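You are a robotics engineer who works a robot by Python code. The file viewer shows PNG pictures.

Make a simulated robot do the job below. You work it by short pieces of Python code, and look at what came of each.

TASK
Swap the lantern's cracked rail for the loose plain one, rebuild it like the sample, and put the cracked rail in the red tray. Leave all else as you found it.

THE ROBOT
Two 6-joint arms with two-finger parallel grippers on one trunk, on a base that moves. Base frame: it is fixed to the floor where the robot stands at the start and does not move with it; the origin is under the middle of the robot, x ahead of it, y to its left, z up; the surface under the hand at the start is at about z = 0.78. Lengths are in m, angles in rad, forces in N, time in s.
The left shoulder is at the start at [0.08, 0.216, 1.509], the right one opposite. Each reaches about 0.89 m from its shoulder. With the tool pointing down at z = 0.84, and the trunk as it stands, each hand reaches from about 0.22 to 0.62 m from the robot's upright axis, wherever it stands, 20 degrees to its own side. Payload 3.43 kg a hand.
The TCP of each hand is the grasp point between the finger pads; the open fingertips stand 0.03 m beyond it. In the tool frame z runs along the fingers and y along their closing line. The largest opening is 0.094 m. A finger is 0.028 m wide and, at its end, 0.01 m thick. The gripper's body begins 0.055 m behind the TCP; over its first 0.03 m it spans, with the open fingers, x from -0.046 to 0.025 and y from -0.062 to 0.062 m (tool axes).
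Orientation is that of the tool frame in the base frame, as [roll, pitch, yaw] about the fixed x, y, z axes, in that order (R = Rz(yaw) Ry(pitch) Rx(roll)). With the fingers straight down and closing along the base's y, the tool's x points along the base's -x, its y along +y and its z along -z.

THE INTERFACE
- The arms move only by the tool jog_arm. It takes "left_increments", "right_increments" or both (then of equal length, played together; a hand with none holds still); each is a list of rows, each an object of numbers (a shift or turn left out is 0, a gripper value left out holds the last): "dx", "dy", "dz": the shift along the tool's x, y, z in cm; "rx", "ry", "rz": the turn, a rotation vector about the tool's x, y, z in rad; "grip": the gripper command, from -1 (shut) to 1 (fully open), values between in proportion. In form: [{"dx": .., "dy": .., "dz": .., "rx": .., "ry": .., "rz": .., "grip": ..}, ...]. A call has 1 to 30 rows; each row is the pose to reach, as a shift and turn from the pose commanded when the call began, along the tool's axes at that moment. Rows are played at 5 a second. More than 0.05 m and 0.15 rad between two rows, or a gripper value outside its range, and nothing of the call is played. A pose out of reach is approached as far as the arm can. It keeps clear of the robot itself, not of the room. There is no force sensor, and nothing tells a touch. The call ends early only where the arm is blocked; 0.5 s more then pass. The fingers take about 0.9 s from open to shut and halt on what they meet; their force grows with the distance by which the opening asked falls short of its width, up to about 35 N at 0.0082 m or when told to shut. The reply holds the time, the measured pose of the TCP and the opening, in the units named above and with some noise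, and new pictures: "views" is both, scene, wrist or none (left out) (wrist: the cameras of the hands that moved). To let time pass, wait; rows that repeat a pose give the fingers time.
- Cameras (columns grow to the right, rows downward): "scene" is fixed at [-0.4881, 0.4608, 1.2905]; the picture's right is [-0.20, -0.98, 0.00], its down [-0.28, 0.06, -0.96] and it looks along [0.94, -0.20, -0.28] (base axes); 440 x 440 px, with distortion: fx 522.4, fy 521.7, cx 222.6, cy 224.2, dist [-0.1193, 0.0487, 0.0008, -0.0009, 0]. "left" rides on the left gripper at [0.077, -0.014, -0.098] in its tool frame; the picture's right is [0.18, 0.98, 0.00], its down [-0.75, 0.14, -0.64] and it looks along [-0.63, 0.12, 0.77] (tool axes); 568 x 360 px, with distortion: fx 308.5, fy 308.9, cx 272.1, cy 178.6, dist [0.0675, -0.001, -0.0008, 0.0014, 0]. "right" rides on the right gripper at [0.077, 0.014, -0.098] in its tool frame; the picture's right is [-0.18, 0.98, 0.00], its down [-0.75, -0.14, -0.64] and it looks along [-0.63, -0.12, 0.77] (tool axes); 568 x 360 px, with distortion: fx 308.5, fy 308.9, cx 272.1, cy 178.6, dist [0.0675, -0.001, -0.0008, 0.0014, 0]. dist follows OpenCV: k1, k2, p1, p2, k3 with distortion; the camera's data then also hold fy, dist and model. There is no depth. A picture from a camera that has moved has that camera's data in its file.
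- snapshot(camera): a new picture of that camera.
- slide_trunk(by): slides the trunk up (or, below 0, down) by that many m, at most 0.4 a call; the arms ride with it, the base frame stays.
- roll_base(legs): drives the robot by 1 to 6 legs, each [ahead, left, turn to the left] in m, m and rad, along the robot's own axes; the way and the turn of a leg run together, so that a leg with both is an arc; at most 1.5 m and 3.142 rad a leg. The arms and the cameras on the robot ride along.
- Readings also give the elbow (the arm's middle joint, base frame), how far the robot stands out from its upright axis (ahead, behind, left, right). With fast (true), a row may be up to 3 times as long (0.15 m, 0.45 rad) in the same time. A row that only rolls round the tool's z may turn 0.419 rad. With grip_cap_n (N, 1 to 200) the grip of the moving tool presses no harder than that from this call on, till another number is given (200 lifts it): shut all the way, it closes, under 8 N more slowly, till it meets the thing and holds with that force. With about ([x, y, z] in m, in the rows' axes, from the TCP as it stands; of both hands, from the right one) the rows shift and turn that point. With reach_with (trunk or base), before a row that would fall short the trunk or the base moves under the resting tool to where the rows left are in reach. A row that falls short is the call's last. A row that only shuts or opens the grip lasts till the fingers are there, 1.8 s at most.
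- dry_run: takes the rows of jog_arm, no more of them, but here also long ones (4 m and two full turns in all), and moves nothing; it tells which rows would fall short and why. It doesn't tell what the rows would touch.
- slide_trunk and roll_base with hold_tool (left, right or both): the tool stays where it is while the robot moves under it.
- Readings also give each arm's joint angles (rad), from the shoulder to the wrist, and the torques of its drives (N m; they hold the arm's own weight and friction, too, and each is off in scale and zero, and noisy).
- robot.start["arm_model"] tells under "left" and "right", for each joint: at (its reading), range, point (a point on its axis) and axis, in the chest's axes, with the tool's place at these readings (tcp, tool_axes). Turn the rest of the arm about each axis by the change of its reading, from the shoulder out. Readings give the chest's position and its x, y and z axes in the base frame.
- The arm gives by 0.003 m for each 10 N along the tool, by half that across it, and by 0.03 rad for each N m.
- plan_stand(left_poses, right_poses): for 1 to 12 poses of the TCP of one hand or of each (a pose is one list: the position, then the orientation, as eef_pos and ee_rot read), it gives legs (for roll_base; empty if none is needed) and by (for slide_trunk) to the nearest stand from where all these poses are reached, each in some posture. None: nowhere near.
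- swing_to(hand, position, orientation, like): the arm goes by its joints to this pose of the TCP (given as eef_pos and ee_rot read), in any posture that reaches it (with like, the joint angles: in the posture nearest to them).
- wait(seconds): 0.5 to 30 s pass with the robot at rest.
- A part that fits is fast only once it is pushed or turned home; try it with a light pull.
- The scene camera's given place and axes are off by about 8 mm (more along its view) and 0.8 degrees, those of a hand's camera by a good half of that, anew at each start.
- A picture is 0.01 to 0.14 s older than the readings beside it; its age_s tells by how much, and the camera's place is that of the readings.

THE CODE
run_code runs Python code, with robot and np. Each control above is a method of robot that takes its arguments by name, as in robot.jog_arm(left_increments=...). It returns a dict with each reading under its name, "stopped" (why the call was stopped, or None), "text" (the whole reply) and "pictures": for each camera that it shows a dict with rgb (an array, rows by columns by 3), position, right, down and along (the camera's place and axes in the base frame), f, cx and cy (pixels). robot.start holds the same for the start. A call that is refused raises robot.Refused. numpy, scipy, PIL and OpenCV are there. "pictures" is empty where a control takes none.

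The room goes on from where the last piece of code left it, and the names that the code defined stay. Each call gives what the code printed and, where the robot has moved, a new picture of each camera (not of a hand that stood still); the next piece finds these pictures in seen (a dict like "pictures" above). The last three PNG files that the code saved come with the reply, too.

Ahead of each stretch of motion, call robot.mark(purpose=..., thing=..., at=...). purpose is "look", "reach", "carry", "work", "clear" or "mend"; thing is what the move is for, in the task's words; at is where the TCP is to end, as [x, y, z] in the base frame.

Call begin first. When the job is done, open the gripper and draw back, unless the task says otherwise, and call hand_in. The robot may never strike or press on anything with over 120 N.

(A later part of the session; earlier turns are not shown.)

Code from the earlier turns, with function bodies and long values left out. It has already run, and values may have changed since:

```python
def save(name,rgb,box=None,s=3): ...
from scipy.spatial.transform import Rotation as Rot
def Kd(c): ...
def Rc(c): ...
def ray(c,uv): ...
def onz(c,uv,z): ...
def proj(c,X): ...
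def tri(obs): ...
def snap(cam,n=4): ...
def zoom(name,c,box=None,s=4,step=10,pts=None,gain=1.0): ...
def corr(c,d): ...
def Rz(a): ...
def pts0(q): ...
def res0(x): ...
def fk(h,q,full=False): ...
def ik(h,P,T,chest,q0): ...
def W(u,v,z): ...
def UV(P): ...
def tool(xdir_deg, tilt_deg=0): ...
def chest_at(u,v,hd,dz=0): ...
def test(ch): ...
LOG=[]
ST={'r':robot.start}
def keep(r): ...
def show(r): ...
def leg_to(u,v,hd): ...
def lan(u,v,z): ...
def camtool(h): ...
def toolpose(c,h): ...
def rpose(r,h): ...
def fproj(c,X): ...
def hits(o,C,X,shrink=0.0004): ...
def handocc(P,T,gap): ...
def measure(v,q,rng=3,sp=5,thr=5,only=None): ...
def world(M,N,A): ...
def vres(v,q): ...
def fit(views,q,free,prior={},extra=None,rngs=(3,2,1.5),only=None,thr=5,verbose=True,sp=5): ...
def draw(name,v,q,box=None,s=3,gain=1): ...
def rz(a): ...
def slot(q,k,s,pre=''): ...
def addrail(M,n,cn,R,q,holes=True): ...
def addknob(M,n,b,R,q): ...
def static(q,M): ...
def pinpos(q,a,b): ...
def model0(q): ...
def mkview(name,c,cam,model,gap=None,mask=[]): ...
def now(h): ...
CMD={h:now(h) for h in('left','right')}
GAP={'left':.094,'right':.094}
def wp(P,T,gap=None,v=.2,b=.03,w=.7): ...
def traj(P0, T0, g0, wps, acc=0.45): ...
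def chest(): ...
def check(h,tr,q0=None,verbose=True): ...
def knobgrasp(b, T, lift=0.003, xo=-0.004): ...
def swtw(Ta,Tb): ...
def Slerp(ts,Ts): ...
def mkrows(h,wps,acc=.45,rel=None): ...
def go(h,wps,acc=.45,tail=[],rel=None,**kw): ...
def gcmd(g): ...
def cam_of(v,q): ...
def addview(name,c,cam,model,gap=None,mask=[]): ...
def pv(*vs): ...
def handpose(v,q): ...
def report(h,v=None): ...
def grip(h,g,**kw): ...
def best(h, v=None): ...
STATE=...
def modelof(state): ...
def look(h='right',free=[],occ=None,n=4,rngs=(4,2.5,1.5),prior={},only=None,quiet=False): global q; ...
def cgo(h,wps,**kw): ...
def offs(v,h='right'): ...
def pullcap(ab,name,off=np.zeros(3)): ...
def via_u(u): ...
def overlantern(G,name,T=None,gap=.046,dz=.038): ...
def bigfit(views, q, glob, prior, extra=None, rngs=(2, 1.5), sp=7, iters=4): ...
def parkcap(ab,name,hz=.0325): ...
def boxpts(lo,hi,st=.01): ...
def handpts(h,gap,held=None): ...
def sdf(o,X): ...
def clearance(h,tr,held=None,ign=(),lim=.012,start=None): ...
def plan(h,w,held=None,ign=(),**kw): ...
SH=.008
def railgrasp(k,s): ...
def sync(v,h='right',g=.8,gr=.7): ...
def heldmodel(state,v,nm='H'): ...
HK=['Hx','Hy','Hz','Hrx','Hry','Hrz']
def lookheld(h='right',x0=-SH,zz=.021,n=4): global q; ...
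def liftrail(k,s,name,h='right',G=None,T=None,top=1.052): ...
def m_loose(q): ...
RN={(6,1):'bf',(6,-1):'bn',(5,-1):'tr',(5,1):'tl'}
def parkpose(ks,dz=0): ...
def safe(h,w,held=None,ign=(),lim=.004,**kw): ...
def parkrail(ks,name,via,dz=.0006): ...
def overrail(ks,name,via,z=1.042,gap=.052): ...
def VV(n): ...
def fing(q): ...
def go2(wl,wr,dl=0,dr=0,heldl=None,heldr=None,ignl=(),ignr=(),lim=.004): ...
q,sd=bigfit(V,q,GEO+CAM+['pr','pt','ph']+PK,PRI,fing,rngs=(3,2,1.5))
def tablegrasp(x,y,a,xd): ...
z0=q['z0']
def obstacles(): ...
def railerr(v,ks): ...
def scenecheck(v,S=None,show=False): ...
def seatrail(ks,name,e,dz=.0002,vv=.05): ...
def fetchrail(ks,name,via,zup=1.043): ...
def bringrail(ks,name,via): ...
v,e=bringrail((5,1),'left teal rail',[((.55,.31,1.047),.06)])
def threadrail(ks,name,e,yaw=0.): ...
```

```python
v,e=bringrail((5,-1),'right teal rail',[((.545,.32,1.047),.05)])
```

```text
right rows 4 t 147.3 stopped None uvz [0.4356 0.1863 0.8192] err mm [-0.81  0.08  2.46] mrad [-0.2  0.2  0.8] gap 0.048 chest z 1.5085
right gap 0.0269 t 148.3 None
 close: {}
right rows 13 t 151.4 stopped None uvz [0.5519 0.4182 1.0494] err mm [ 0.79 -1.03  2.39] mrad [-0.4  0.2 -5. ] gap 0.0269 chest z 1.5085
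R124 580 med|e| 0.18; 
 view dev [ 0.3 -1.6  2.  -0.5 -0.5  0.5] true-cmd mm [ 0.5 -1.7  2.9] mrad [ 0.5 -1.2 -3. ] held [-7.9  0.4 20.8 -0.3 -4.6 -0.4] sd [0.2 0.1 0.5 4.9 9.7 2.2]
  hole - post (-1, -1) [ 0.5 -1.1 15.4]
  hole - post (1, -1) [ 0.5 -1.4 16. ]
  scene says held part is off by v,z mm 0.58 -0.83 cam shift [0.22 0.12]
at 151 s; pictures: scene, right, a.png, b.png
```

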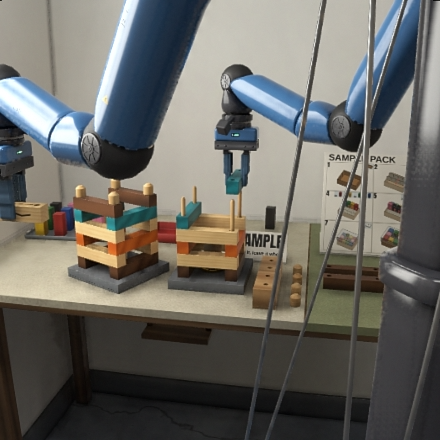

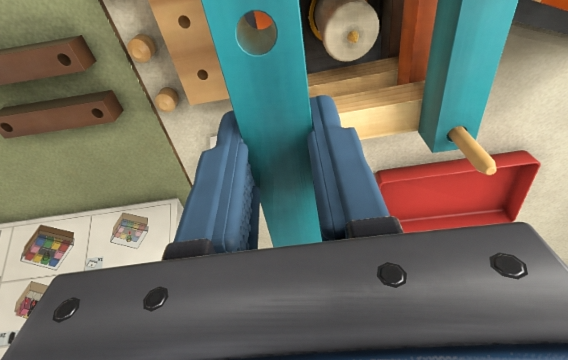

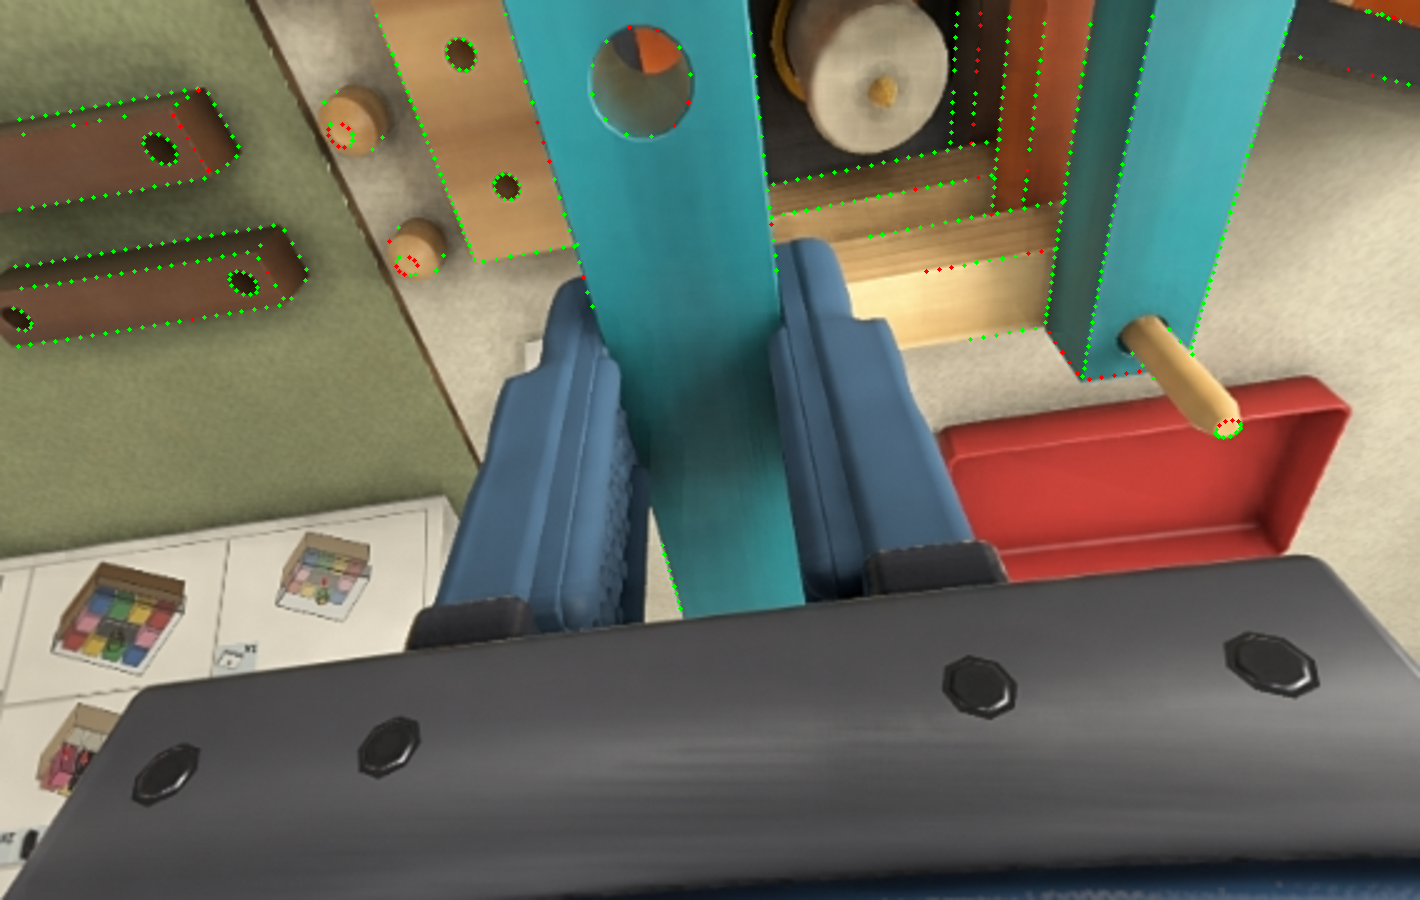

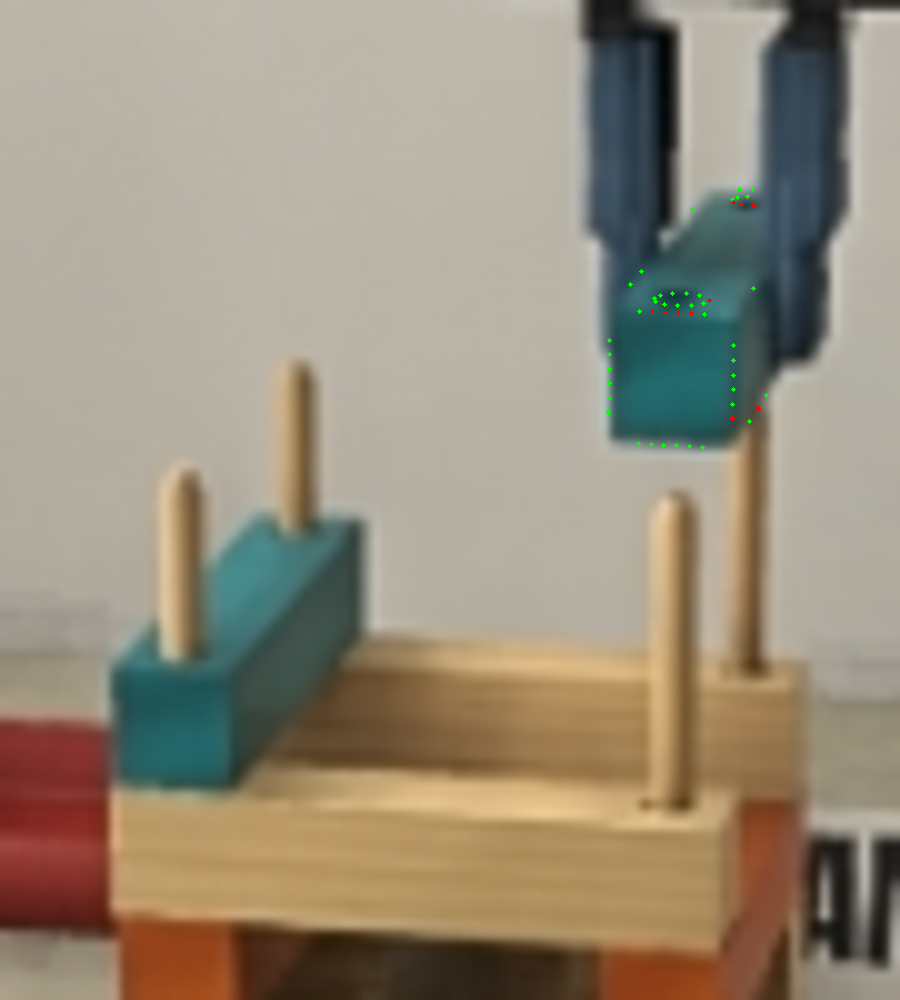

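```python
def syncz(v,g=.7):
    Pc,Tc=CMD['right']; CMD['right']=(Pc+[0,0,g*offs(v)[2]],Tc)
def threadrail(ks,name,v,e,yaw=0.):
    syncz(v)
    Pc,Tc=CMD['right']; Tn=Rot.from_euler('z',yaw).as_matrix()@Tc; P1=Pc-e*[1,1,0]*.85; P0=P1-[0,0,.008]; P1[2]=1.003; H0=np.array([q[k] for k in HK])
    r=cgo('right',[wp(P0,Tn,v=.03,b=.003),wp(P1,Tn,v=.035)]); assert not r['stopped']
    v=lookheld('right',x0=q['Hx'],zz=q['Hz']); e=railerr(v,ks); draw('c.png',v,q,(130,0,430,260),3)
    assert np.abs(e[:2]).max()<.002 and abs(q['Hz']-H0[2])<.0015 and abs(e[2]+.031)<.004
    syncz(v); seatrail(ks,name,e,.0003)
threadrail((5,-1),'right teal rail',v,e,.002)
v=fetchrail((6,-1),'near brown rail',[((.55,.30,1.03),tool(200,0),.04)])
```

```text
right rows 8 t 153.3 stopped None uvz [0.5514 0.4185 1.0031] err mm [ 0.75 -1.75  0.08] mrad [-1.6 -0.7 -6. ] gap 0.0269 chest z 1.5085
R125 635 med|e| 0.20; 
 view dev [0.5 0.4 0.8 0.2 0.1 1.5] true-cmd mm [ 0.9 -1.6  1.6] mrad [-1.3 -0.1 -5.3] held [-7.8  0.4 21.4  0.3 -4.9  1.4] sd [ 0.2  0.1  0.5  4.9 10.2  2.3]
  hole - post (-1, -1) [  0.4  -0.  -30.4]
  hole - post (1, -1) [  0.4  -0.5 -29.8]
right rows 5 t 154.6 stopped None uvz [0.5511 0.4192 0.9614] err mm [ 0.64 -1.18 -0.09] mrad [ 0.3  2.3 -4.4] gap 0.0269 chest z 1.5086
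[2.76, 14.82, 0.44, 7.07, -0.03, 0.39, -0.25]
right gap 0.0458 t 155.4 None
 close: {('tips', 'r5-1'): (0.0079, 0.0), ('fing', 'r5-1'): (0.0098, 0.0)}
right rows 19 t 159.8 stopped None uvz [0.5507 0.1307 0.8505] err mm [-2.    3.46 -6.22] mrad [-2.8 -1.2  1.8] gap 0.0482 chest z 1.5085
R126 252 med|e| 0.25; 
 view dev [-1.1 -0.5  1.5 -0.2  0.  -0.1] true-cmd mm [-2.2  3.4 -6.3] mrad [-3.6 -2.1  3.3] {'bnx': (np.float64(0.562), np.float64(0.0001)), 'bny': (np.float64(-0.0869), np.float64(0.0002)), 'bna': (np.float64(1.1753), np.float64(0.0013))}
at 160 s; pictures: scene, right, c.png, b.png, a.png
```

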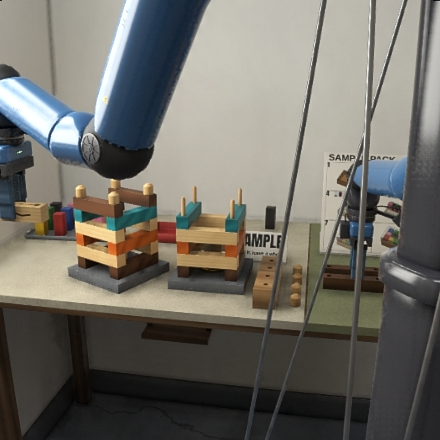

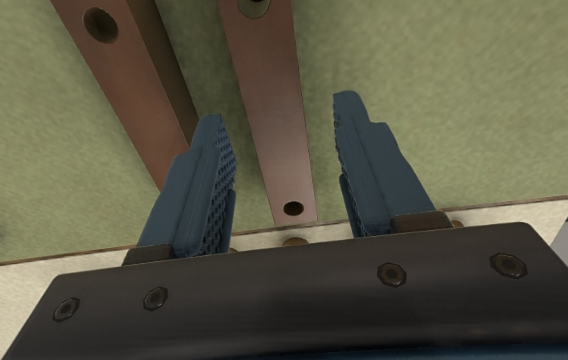

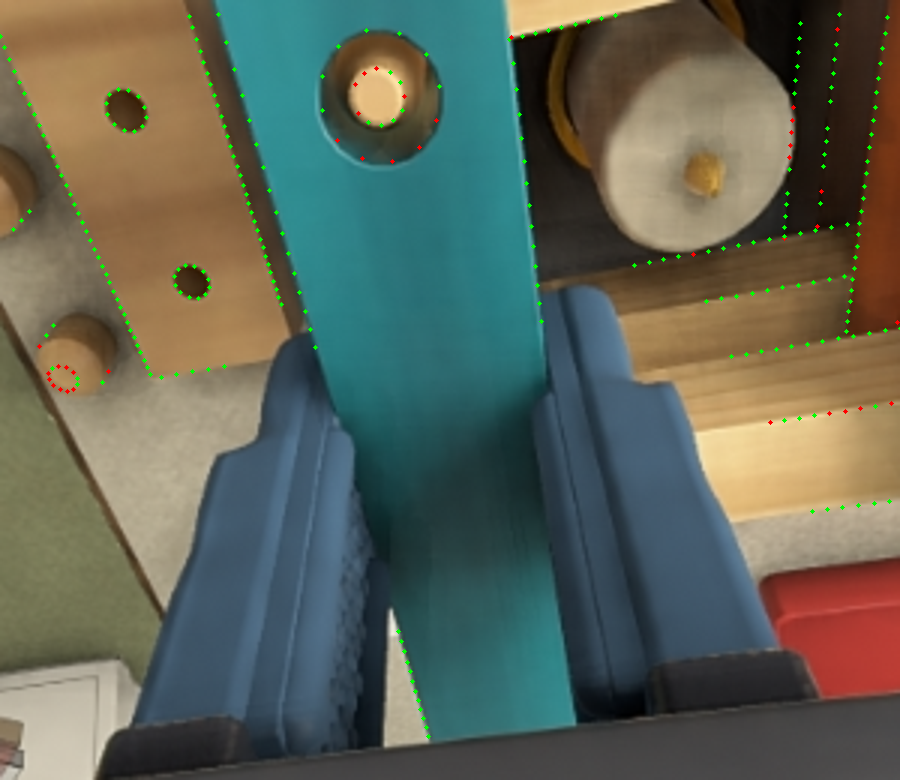

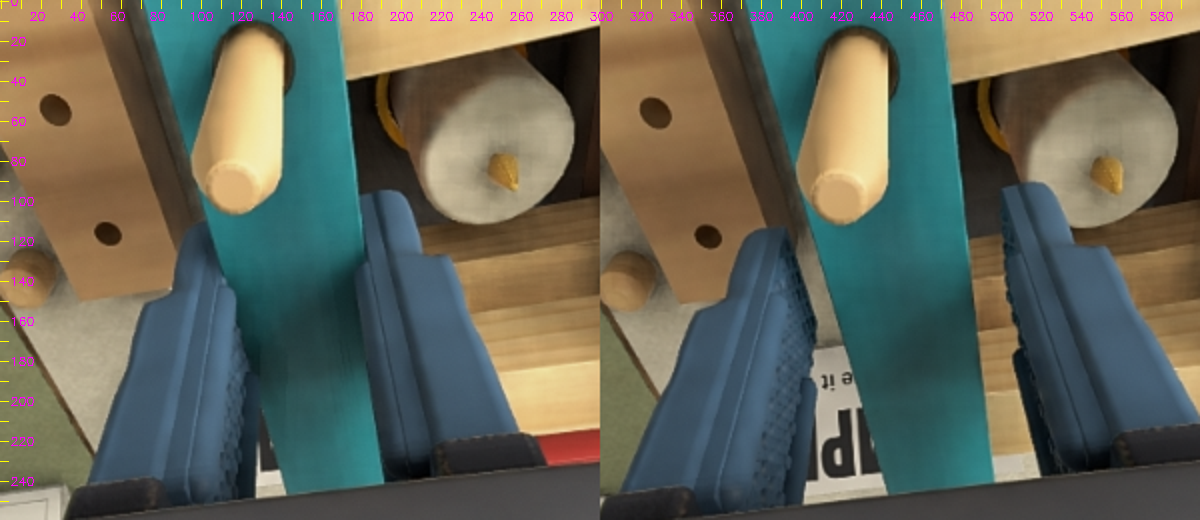

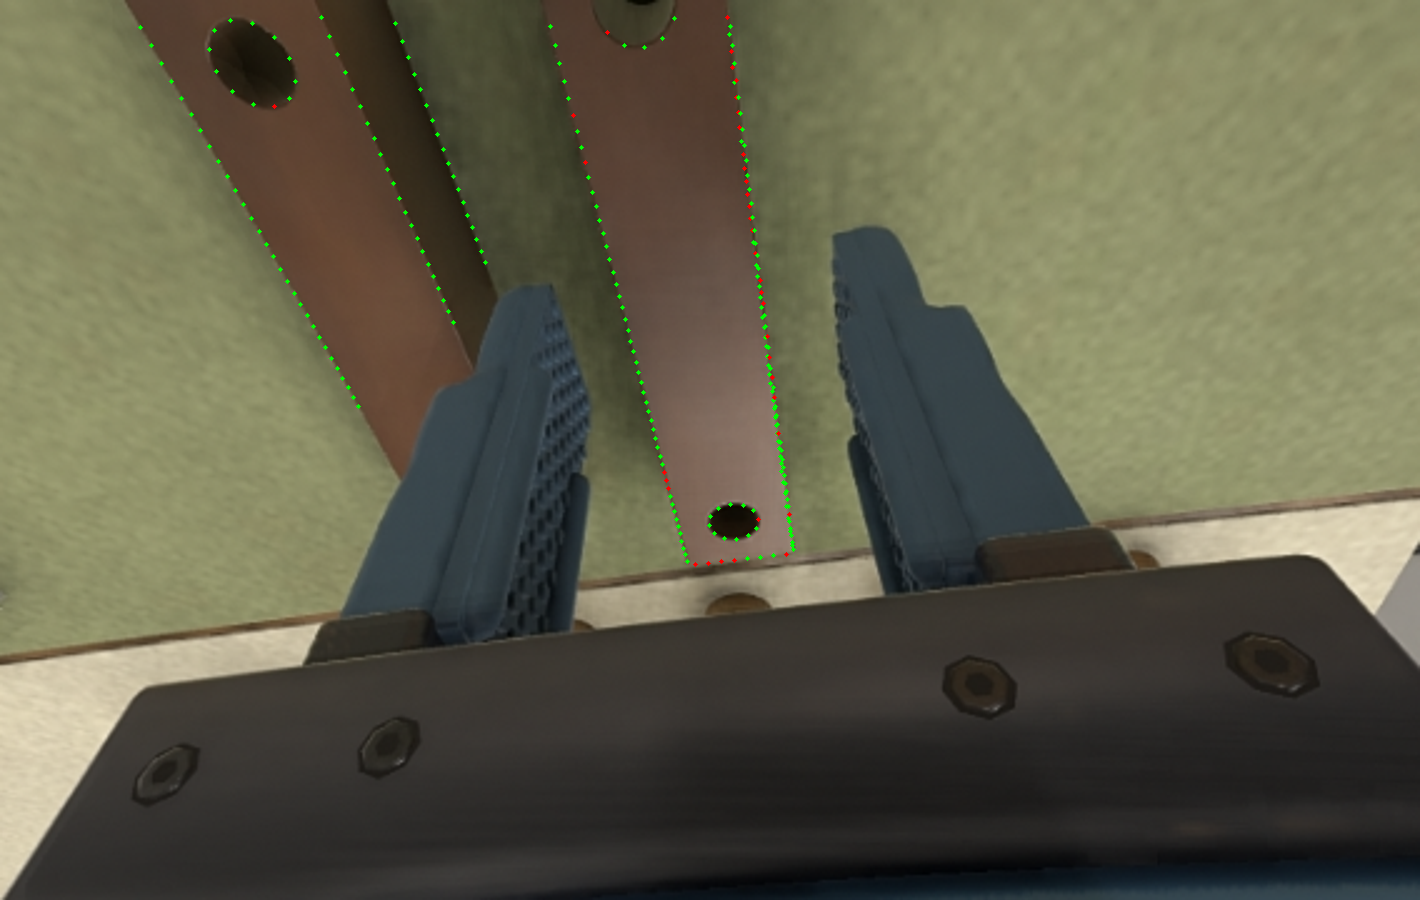

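```python
v,e=bringrail((6,-1),'near brown rail',[((.56,.27,1.047),.06)])
```

```text
right rows 4 t 161.1 stopped None uvz [0.5517 0.1278 0.8115] err mm [-0.58  0.08 -5.21] mrad [-2.2  0.7 -3.5] gap 0.0482 chest z 1.5085
right gap 0.0268 t 162.2 None
 close: {}
Traceback (most recent call last):
  File "code45", line 7, in bringrail
    safe('right',[wp(G+[0,0,.07],T,b=.04)]+[wp(W(*p),T2,b=b) for p,b in via]+[wp(U,T2)],-SH)
    ~~~~^^^^^^^^^^^^^^^^^^^^^^^^^^^^^^^^^^^^^^^^^^^^^^^^^^^^^^^^^^^^^^^^^^^^^^^^^^^^^^^^^^^^
  File "code30", line 5, in safe
    return cgo(h,w,**kw)
  File "code20", line 2, in cgo
    def cgo(h,wps,**kw): return go(h,wps,rel=CMD[h],**kw)
                                ~~^^^^^^^^^^^^^^^^^^^^^^^
  File "code12", line 14, in go
    if 'would fall short' in d['text'] and 'reach_with' not in kw: raise Exception(d['text'])
                                                                   ^^^^^^^^^^^^^^^^^^^^^^^^^^
Exception: right hand would fall short: row 9, 10, 11 (row 9: joint 5 at its end (1 is at the shoulder); short by 0.031 m and 0.0 rad; another posture of the arm reaches the last pose; with reach_with the robot looks for a place from which the rows are in reach)
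at 162 s; pictures: scene, right
```

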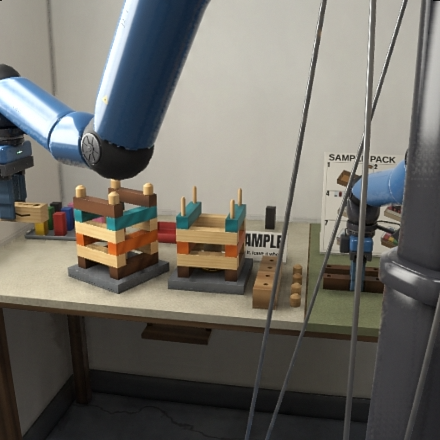

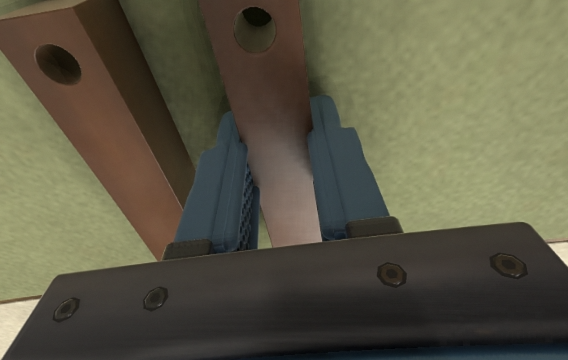

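```python
v=lookheld('right'); report('right',v); draw('a.png',v,q,None,2.5)
print(UV(handpose(v,q)[0]), 'rail bottom',UV(v['model'](q)['held'][1])[2]-q['h']/2, z0, ST['r']['chest position'], ST['r']['right_joint torques'], ST['r']['chest axes'])
for r_ in LOG[-6:]:
    Pf,Tf=fk('right',r_['right_joint angles']); A=np.array(r_['chest axes']).T; print(UV(r_['right_eef_pos']),UV(A@Pf+r_['chest position']),r_['chest position'],UV(r_['left_eef_pos']),r_['robot x, y, heading'])
```

```text
R127 172 med|e| 0.10; 
 view dev [0.5 3.5 1.  0.8 0.2 0.5] true-cmd mm [-1.1  0.9 -1. ] mrad [ 2.8  4.2 -1.2] held [-6.5  0.2 18.9 -0.   1.6  1.4] sd [ 0.2  0.2  0.6  4.9 12.2  2.8]
   cam -cmd mm [-1.8  0.3 -1.5] mrad [ 3.7  0.7 -2.1]
   read -cmd mm [-0.9  0.4 -1.5] mrad [6.  0.6 0.3]
   fk -cmd mm [-1.6  0.1 -1.6] mrad [ 5.   0.1 -0.3]
   vis -cmd mm [-1.1  0.9 -1. ] mrad [ 2.8  4.2 -1.2]
[0.5511 0.1285 0.8157] rail bottom 0.7817867465586864 0.7806674874672314 [0.1099, 0.119, 1.5086] [2.42, 6.1, -0.12, 6.29, 0.03, 0.49, -0.34] [[0.9537, 0.3007, 0.0001], [-0.3007, 0.9537, -0.0003], [-0.0002, 0.0003, 1.0]]
[0.551  0.4197 1.0038] [0.5507 0.4187 1.0036] [0.1107, 0.1189, 1.5085] [0.2096 0.7827 1.0528] [0.1122, 0.1204, 0.304]
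[0.5515 0.4193 0.9617] [0.5509 0.4195 0.9621] [0.1101, 0.1187, 1.5086] [0.2093 0.7824 1.0531] [0.1122, 0.1204, 0.304]
[0.5502 0.4194 0.9595] [0.5504 0.4188 0.9604] [0.1105, 0.1187, 1.5085] [0.2094 0.7825 1.0529] [0.1122, 0.1204, 0.304]
[0.5505 0.1305 0.8492] [0.5503 0.1305 0.8502] [0.1104, 0.1188, 1.5085] [0.2094 0.7825 1.0529] [0.1122, 0.1204, 0.304]
[0.5528 0.128  0.8126] [0.5522 0.1282 0.8132] [0.1104, 0.1188, 1.5085] [0.2094 0.7825 1.0528] [0.1122, 0.1204, 0.304]
[0.5513 0.1281 0.8152] [0.5506 0.1278 0.8152] [0.1099, 0.119, 1.5086] [0.2091 0.7825 1.0528] [0.1122, 0.1204, 0.304]
at 162 s; pictures: a.png
```

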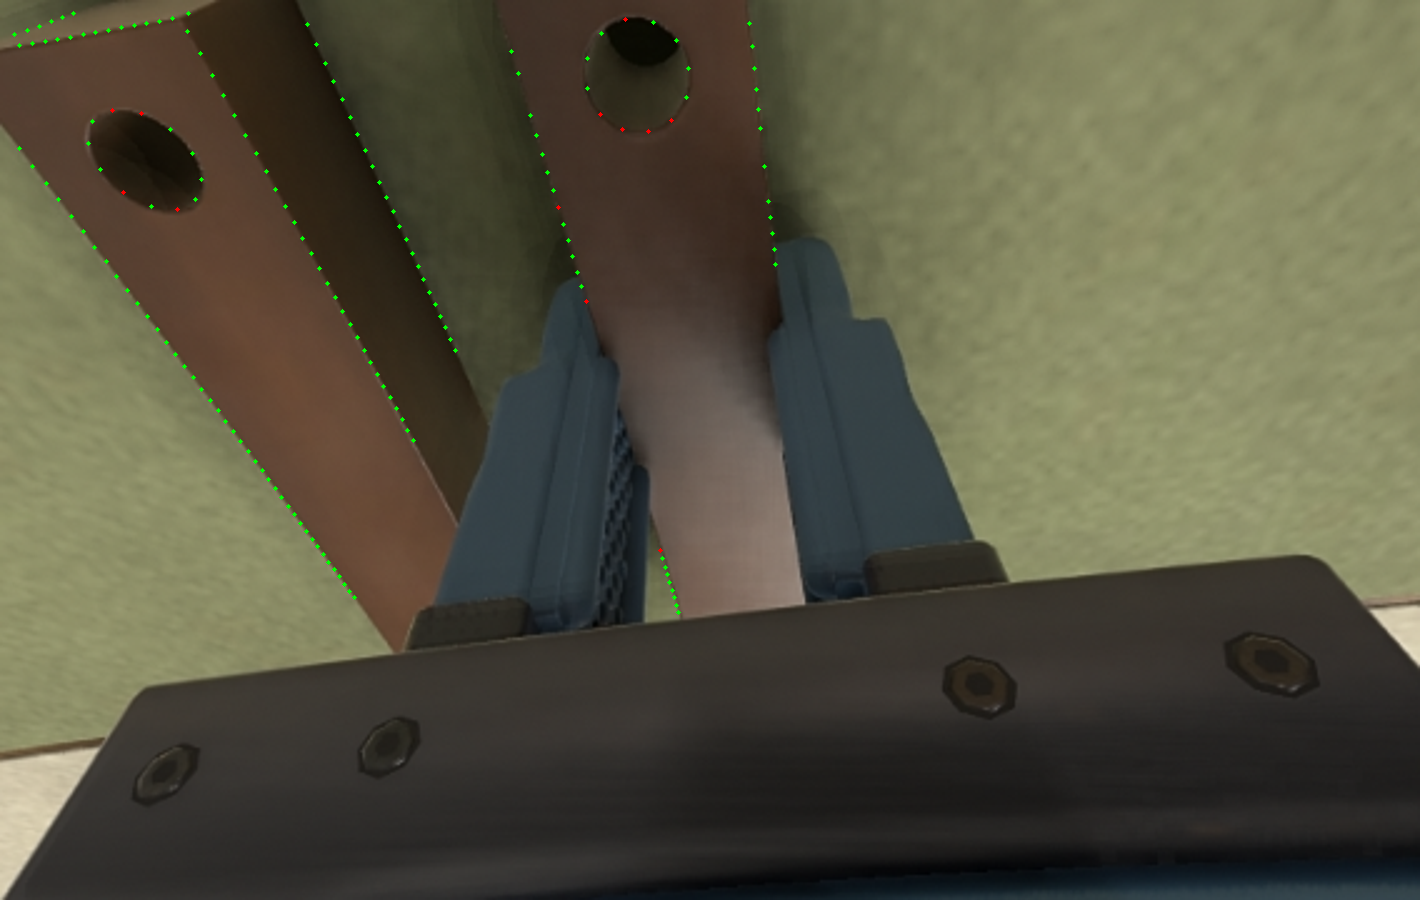

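```python
def carryrail(ks,name,via,z=1.046):
    G2,T2=railgrasp(*ks); U=G2.copy(); U[2]=z; Pc,Tc=CMD['right']
    robot.mark(purpose='carry',thing=name,at=[float(a) for a in G2])
    safe('right',[wp(Pc+[0,0,.07],Tc,b=.04)]+[wp(W(*p),T2,b=b) for p,b in via]+[wp(U,T2)],-SH)
    v=lookheld('right'); draw('a.png',v,q,None,2.5); e=railerr(v,ks); scenecheck(v,None,True); return v,e
v,e=carryrail((6,-1),'near brown rail',[((.585,.28,1.043),.06)],1.044)
```

```text
close: {('held', 'P-1-1'): (0.0089, 12.5), ('held', 'P-1+1'): (0.009, 13.0)}
Traceback (most recent call last):
  File "code51", line 5, in carryrail
    safe('right',[wp(Pc+[0,0,.07],Tc,b=.04)]+[wp(W(*p),T2,b=b) for p,b in via]+[wp(U,T2)],-SH)
    ~~~~^^^^^^^^^^^^^^^^^^^^^^^^^^^^^^^^^^^^^^^^^^^^^^^^^^^^^^^^^^^^^^^^^^^^^^^^^^^^^^^^^^^^^^
  File "code30", line 5, in safe
    return cgo(h,w,**kw)
  File "code20", line 2, in cgo
    def cgo(h,wps,**kw): return go(h,wps,rel=CMD[h],**kw)
                                ~~^^^^^^^^^^^^^^^^^^^^^^^
  File "code12", line 14, in go
    if 'would fall short' in d['text'] and 'reach_with' not in kw: raise Exception(d['text'])
                                                                   ^^^^^^^^^^^^^^^^^^^^^^^^^^
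Exception: right hand would fall short: row 10 (row 10: joint 5 at its end (1 is at the shoulder); short by 0.02 m and 0.0 rad; another posture of the arm reaches the last pose; with reach_with the robot looks for a place from which the rows are in reach)
at 162 s; pictures: scene
```

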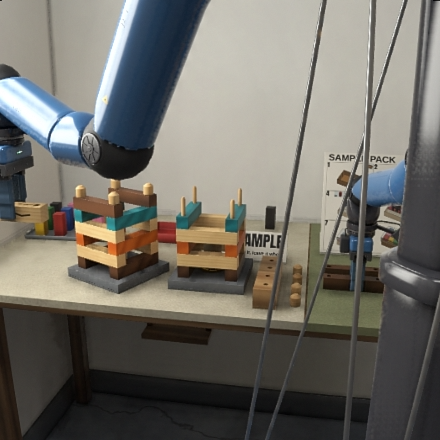

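```python
G2,T2=railgrasp(6,-1); Pc,Tc=CMD['right']
def mkw(via,z): 
    U=G2.copy(); U[2]=z; return [wp(Pc+[0,0,.07],Tc,b=.04)]+[wp(W(*p),T2,b=b) for p,b in via]+[wp(U,T2)]
rows,tr,_=mkrows('right',mkw([((.585,.28,1.043),.06)],1.044),rel=CMD['right']); check('right',tr)
def ok(P,T=T2,h='right'):
    Pc,Tc=CMD[h]; d=Tc.T@(P-Pc)*100; rv=Rot.from_matrix(Tc.T@T).as_rotvec()
    t=robot.dry_run(**{h+'_increments':[dict(dx=float(d[0]),dy=float(d[1]),dz=float(d[2]),rx=float(rv[0]),ry=float(rv[1]),rz=float(rv[2]))]})['text']; return 'fall short' not in t
for uv in[(.56,.27),(.56,.35),(.60,.30),(.502,.468)]:
    lo,hi=1.0,1.12
    for i in range(6):
        m=(lo+hi)/2
        if ok(W(*uv,m)): lo=m
        else: hi=m
    zs=[z for z in np.arange(1.02,1.12,.003) if ik('right',W(*uv,z),T2,chest(),[0,.2,0,1.7,0,-1.9,-.8])[1]<2e-4]
    print(uv,round(lo,4),round(max(zs),4))
```

```text
[[ 0.552  0.128  0.825  0.405 -0.07   1.39  -0.    -1.32  -1.276  0.   ]
 [ 0.552  0.128  0.85   0.405 -0.093  1.495 -0.    -1.401 -1.276  0.   ]
 [ 0.554  0.135  0.886  0.384 -0.106  1.624 -0.    -1.518 -1.256  0.   ]
 [ 0.558  0.157  0.916  0.325 -0.084  1.698 -0.    -1.614 -1.197  0.   ]
 [ 0.564  0.183  0.943  0.259 -0.043  1.741 -0.    -1.697 -1.131  0.   ]
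 [ 0.57   0.209  0.971  0.199  0.007  1.77  -0.    -1.777 -1.071  0.   ]
 [ 0.575  0.236  0.998  0.145  0.066  1.787 -0.    -1.853 -1.017  0.   ]
 [ 0.578  0.265  1.022  0.087  0.129  1.788 -0.    -1.917 -0.959  0.   ]
 [ 0.574  0.299  1.038  0.012  0.184  1.768 -0.    -1.952 -0.884  0.   ]
 [ 0.561  0.334  1.043 -0.071  0.226  1.728 -0.    -1.954 -0.801  0.   ]
 [ 0.546  0.369  1.043 -0.153  0.265  1.674 -0.    -1.939 -0.72   0.   ]
 [ 0.53   0.404  1.044 -0.228  0.312  1.606 -0.    -1.918 -0.644  0.   ]
 [ 0.515  0.438  1.044 -0.297  0.365  1.527 -0.    -1.892 -0.576  0.   ]
 [ 0.505  0.461  1.044 -0.338  0.405  1.467 -0.    -1.871 -0.534  0.   ]
 [ 0.502  0.468  1.044 -0.352  0.418  1.445 -0.    -1.864 -0.521  0.   ]]
(0.56, 0.27) 1.0319 1.047
(0.56, 0.35) 1.045 1.065
(0.6, 0.3) 1.045 1.062
(0.502, 0.468) 1.0731 1.095
at 162 s; pictures: scene
```

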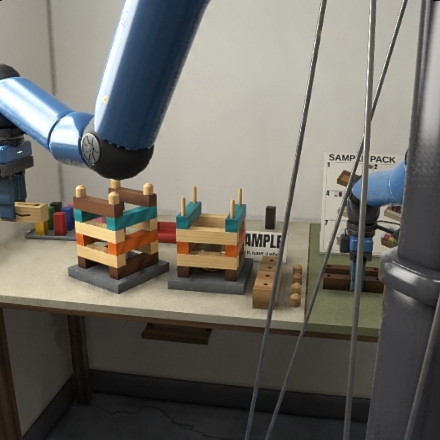

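```python
def bis(f,a,b,n=8):
    for i in range(n):
        m=(a+b)/2
        if f(m): a=m
        else: b=m
    return a
myok=lambda P,T,h='right',q0=[0,.3,0,1.4,0,-1.7,-.8]: ik(h,P,T,chest(),q0)[1]<2e-4
print('far u at z1.0',bis(lambda u:ok(W(u,.3,1.0)),.7,.9),bis(lambda u:myok(W(u,.3,1.0),T2),.7,.9))
print('far u at z1.15',bis(lambda u:ok(W(u,.3,1.15)),.82,.95),bis(lambda u:myok(W(u,.3,1.15),T2),.82,.95))
print('low z',bis(lambda z:ok(W(.7,.3,z)),1.0,.7),bis(lambda z:myok(W(.7,.3,z),T2),1.0,.7))
Tl=CMD['left'][1]
print('left high',bis(lambda z:ok(W(.21,.74,z),Tl,'left'),1.0,1.12),bis(lambda z:myok(W(.21,.74,z),Tl,'left',[.4,.3,0,1.7,0,-1.9,.4]),1.0,1.12))
print(robot.dry_run(right_increments=[dict(dz=-23.0)])['text'])
```

```text
far u at z1.0 0.8382812500000001 0.809375
far u at z1.15 0.9002343749999999 0.8682421874999999
low z 0.8429687499999999 0.8546875
left high 1.073125 1.0660937500000003
every row is in reach
at 162 s; pictures: scene
```

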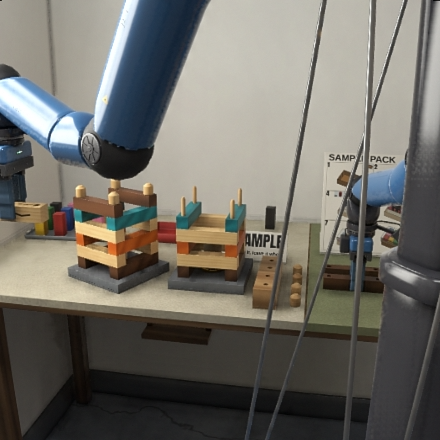

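```python
def drytxt(P,T,h):
    Pc,Tc=CMD[h]; d=Tc.T@(P-Pc)*100; rv=Rot.from_matrix(Tc.T@T).as_rotvec()
    return robot.dry_run(**{h+'_increments':[dict(dx=float(d[0]),dy=float(d[1]),dz=float(d[2]),rx=float(rv[0]),ry=float(rv[1]),rz=float(rv[2]))]})['text']
import re
for h,T,pts in(('right',T2,[(1.0,.3,1.28),(.95,.3,1.0),(.7,.3,.7),(.4,.1,.6),(.56,.35,1.05),(.56,.35,1.07),(.56,.35,1.1),(.56,.35,1.15)]),('left',Tl,[(.4,1.05,1.28),(.35,1.0,1.0),(.25,.8,.7),(.1,.5,.6),(.21,.74,1.075),(.21,.74,1.1),(.21,.74,1.15)])):
    for p_ in pts:
        qq,e_=ik(h,W(*p_),T,chest(),ST['r'][h+'_joint angles']); P_,T_=fk(h,qq)
        print(h,p_,'mine %.3f'%e_,drytxt(W(*p_),T,h)[:230].replace('hand would fall short: ',''))
```

```text
right (1.0, 0.3, 1.28) mine 0.074 right row 1 (row 1: the arm is stretched; short by 0.121 m and 0.0 rad; no clear posture reaches the last pose from here; with reach_with the robot looks for a place from which the rows are in reach)
right (0.95, 0.3, 1.0) mine 0.089 right row 1 (row 1: the arm is stretched; short by 0.15 m and 0.0 rad; no clear posture reaches the last pose from here; it does with the base 0.2 m ahead and 0.0 to the left; with reach_with the robot looks
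right (0.7, 0.3, 0.7) mine 0.096 right row 1 (row 1: the arm is stretched; short by 0.132 m and 0.0 rad; the last pose is in reach with the trunk moved by -0.25 m; with reach_with the robot looks for a place from which the rows are in reach
right (0.4, 0.1, 0.6) mine 0.036 right row 1 (row 1: the arm is stretched; short by 0.093 m and 0.0 rad; the last pose is in reach with the trunk moved by -0.15 m; with reach_with the robot looks for a place from which the rows are in reach
right (0.56, 0.35, 1.05) mine 0.000 right row 1 (row 1: joint 5 at its end (1 is at the shoulder); short by 0.012 m and 0.0 rad; no clear posture reaches the last pose from here; it does with the base -0.071 m ahead and 0.071 to the left; it d
right (0.56, 0.35, 1.07) mine 0.003 right row 1 (row 1: joint 5 at its end (1 is at the shoulder); short by 0.048 m and 0.0 rad; no clear posture reaches the last pose from here; it does with the base -0.071 m ahead and 0.071 to the left; it d
right (0.56, 0.35, 1.1) mine 0.020 right row 1 (row 1: joint 5 at its end (1 is at the shoulder); short by 0.093 m and 0.0 rad; no clear posture reaches the last pose from here; it does with the base -0.141 m ahead and 0.141 to the left; it d
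right (0.56, 0.35, 1.15) mine 0.048 right row 1 (row 1: joint 5 at its end (1 is at the shoulder); short by 0.159 m and 0.0 rad; no clear posture reaches the last pose from here; it does with the base -0.141 m ahead and -0.141 to the left; it 
left (0.4, 1.05, 1.28) mine 0.083 left row 1 (row 1: the arm is stretched; short by 0.151 m and 0.0 rad; no clear posture reaches the last pose from here; with reach_with the robot looks for a place from which the rows are in reach)
left (0.35, 1.0, 1.0) mine 0.082 left row 1 (row 1: the arm is stretched; short by 0.113 m and 0.0 rad; no clear posture reaches the last pose from here; it does with the base 0.2 m ahead and 0.0 to the left; with reach_with the robot looks
left (0.25, 0.8, 0.7) mine 0.093 left row 1 (row 1: the arm is stretched; short by 0.134 m and 0.0 rad; the last pose is in reach with the trunk moved by -0.25 m; with reach_with the robot looks for a place from which the rows are in reach)
left (0.1, 0.5, 0.6) mine 0.041 left row 1 (row 1: the arm is stretched; short by 0.066 m and 0.0 rad; the last pose is in reach with the trunk moved by -0.1 m; with reach_with the robot looks for a place from which the rows are in reach)
left (0.21, 0.74, 1.075) mine 0.005 left row 1 (row 1: joint 5 at its end (1 is at the shoulder); short by 0.006 m and 0.0 rad; no clear posture reaches the last pose from here; it does with the base -0.071 m ahead and 0.071 to the left; it do
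left (0.21, 0.74, 1.1) mine 0.020 left row 1 (row 1: joint 5 at its end (1 is at the shoulder); short by 0.031 m and 0.0 rad; no clear posture reaches the last pose from here; it does with the base -0.1 m ahead and 0.0 to the left; it does w
left (0.21, 0.74, 1.15) mine 0.047 left row 1 (row 1: joint 5 at its end (1 is at the shoulder); short by 0.075 m and 0.0 rad; no clear posture reaches the last pose from here; it does with the base 0.0 m ahead and -0.3 to the left; it does w
at 162 s; pictures: scene
```

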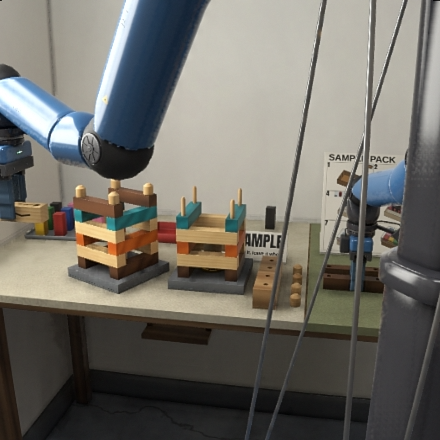

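```python
print(ST['r']['trunk travel left (down, up)'])
v,e=carryrail((6,-1),'near brown rail',[((.62,.29,1.043),.06)],1.044)
```

```text
[-0.84, 0.0]
 close: {('held', 'P-1-1'): (0.009, 13.0), ('held', 'P-1+1'): (0.009, 13.0)}
right rows 15 t 165.5 stopped None uvz [0.4953 0.4848 1.0736] err mm [-6.88 16.53 29.61] mrad [ 1.5  0.7 -4.3] gap 0.0268 chest z 1.5085
R128 305 med|e| 0.18; 
 view dev [-2.7  0.6  2.8  1.2 -1.1 -0.4] true-cmd mm [-5.3 16.  29.2] mrad [-1.2  0.3 -1.4] held [-6.5  0.3 18.9  0.3 10.4  1. ] sd [0.2 0.1 0.5 5.  9.5 2.1]
  hole - post (-1, -1) [-5.7 14.3 41.6]
  hole - post (-1, 1) [-5.5 14.3 40.2]
  scene says held part is off by v,z mm -0.47 -0.52 cam shift [0.21 0.16]
at 166 s; pictures: scene, right, a.png, b.png
```

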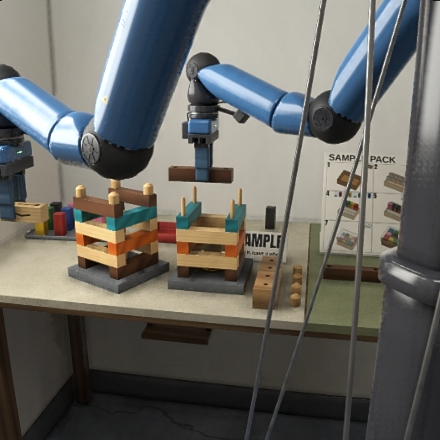

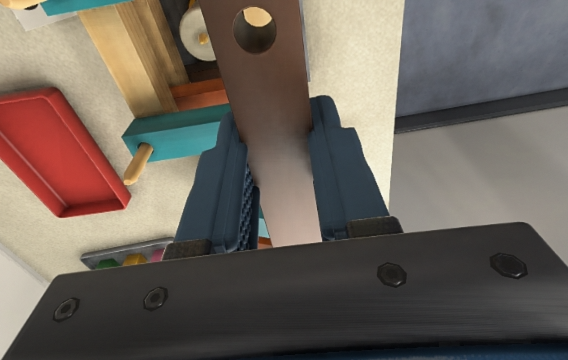

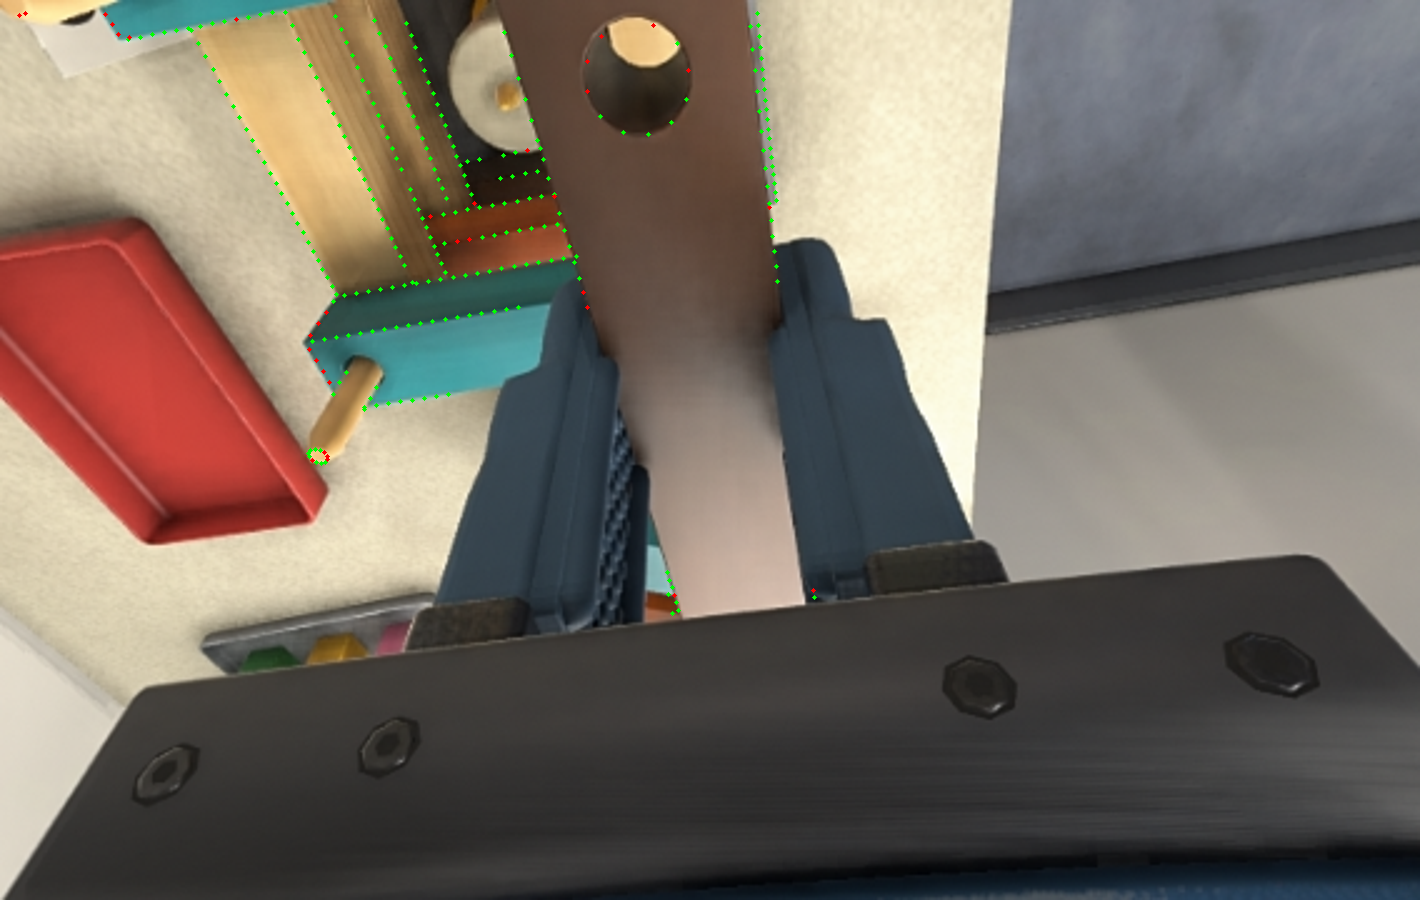

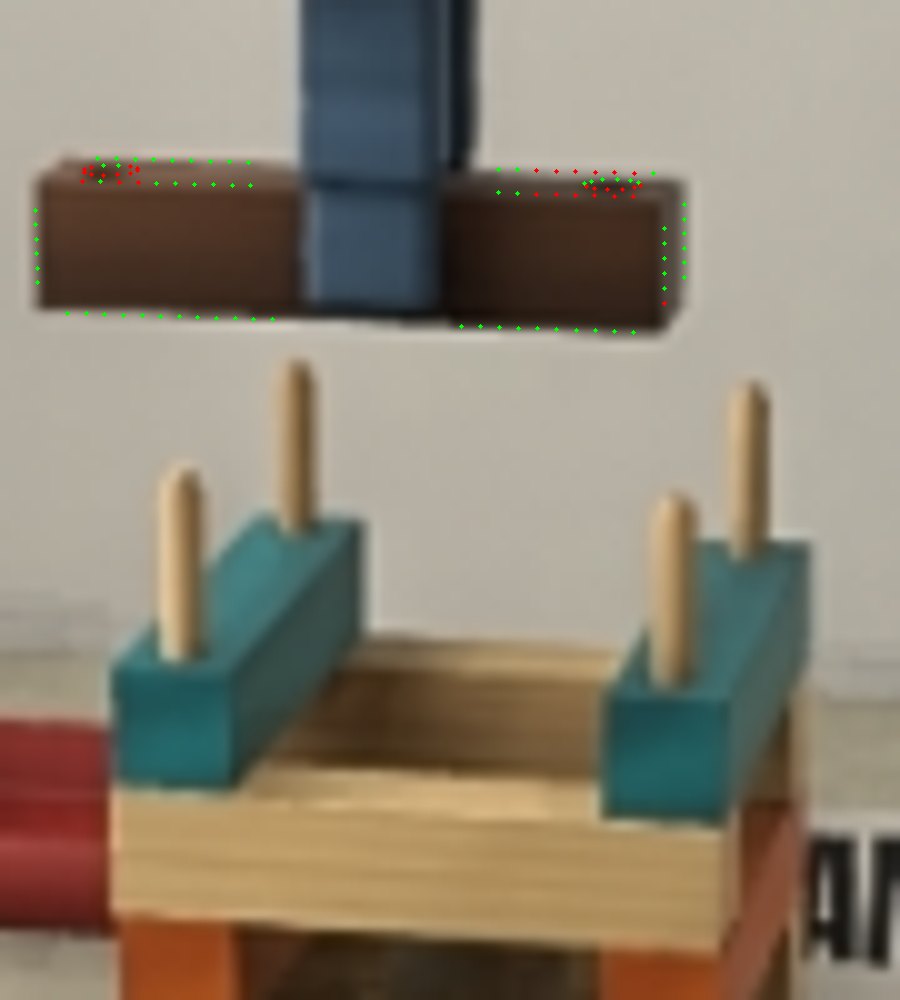

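```python
for h in CMD: print(h,np.linalg.svd(CMD[h][1])[1])
def orth(T): U_,_,V_=np.linalg.svd(T); return U_@V_
def mkrows(h,wps,acc=.45,rel=None):
    Pm,Tm=now(h) if rel is None else rel; Pc,Tc=CMD[h]; Tm=orth(Tm); Tc=orth(Tc); tr=traj(Pm,Tm,GAP[h],[dict(a,T=orth(a['T'])) for a in wps],acc); rows=[]
    for P,T,g in tr:
        d=Tc.T@(P-Pm)*100; rv=Rot.from_matrix(Tc.T@T@Tm.T@Tc).as_rotvec()
        rows.append(dict(dx=float(d[0]),dy=float(d[1]),dz=float(d[2]),rx=float(rv[0]),ry=float(rv[1]),rz=float(rv[2]),grip=gcmd(g)))
    return rows,tr,(Pc+tr[-1][0]-Pm,orth(tr[-1][1]@Tm.T@Tc))
for h in CMD: CMD[h]=(CMD[h][0],orth(CMD[h][1]))
sync(v,g=1,gr=.5); report('right',v)
```

```text
left [1. 1. 1.]
right [1.2451 1.054  0.9093]
   cam -cmd mm [-1.5  0.5  0.4] mrad [ 2.1  0.6 -3.5]
   read -cmd mm [-0.9 -0.2 -0.3] mrad [ 2.6 -0.8 -3.1]
   fk -cmd mm [-1.4  0.1  0.6] mrad [ 3.3 -1.3 -1.3]
   vis -cmd mm [0. 0. 0.] mrad [-0.6  0.2 -0.7]
at 166 s; pictures: none, as the robot has not moved
```

```python
G2,T2=railgrasp(6,-1); Pc,Tc=CMD['right']; U=Pc-e*[1,1,0]; U[2]=1.043
r=safe('right',[wp(U,T2,v=.08)],-SH)
v=lookheld('right',x0=q['Hx'],zz=q['Hz']); draw('a.png',v,q,None,2.5); e=railerr(v,(6,-1)); scenecheck(v,None,True)
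```

```text
close: {('held', 'P-1-1'): (0.0081, 3.5), ('held', 'P-1+1'): (0.0081, 3.5)}
right rows 4 t 166.6 stopped None uvz [0.5023 0.4697 1.0435] err mm [-0.12 -0.17  0.54] mrad [-0.6  0.5 -3.7] gap 0.0268 chest z 1.5085
R129 308 med|e| 0.21; 
 view dev [ 0.9  1.4  3.8 -0.5  0.3  0.5] true-cmd mm [-0.7 -0.1  1. ] mrad [-0.3  2.2  0.1] held [-6.3  0.4 19.2  0.1 13.2 -1.5] sd [0.2 0.1 0.5 4.9 9.8 2.3]
  hole - post (-1, -1) [-0.8 -0.4 12.3]
  hole - post (-1, 1) [-1.1 -0.4 10.8]
  scene says held part is off by v,z mm 0.08 -0.36 cam shift [0.23 0.15]
at 167 s; pictures: scene, right, a.png, b.png
```

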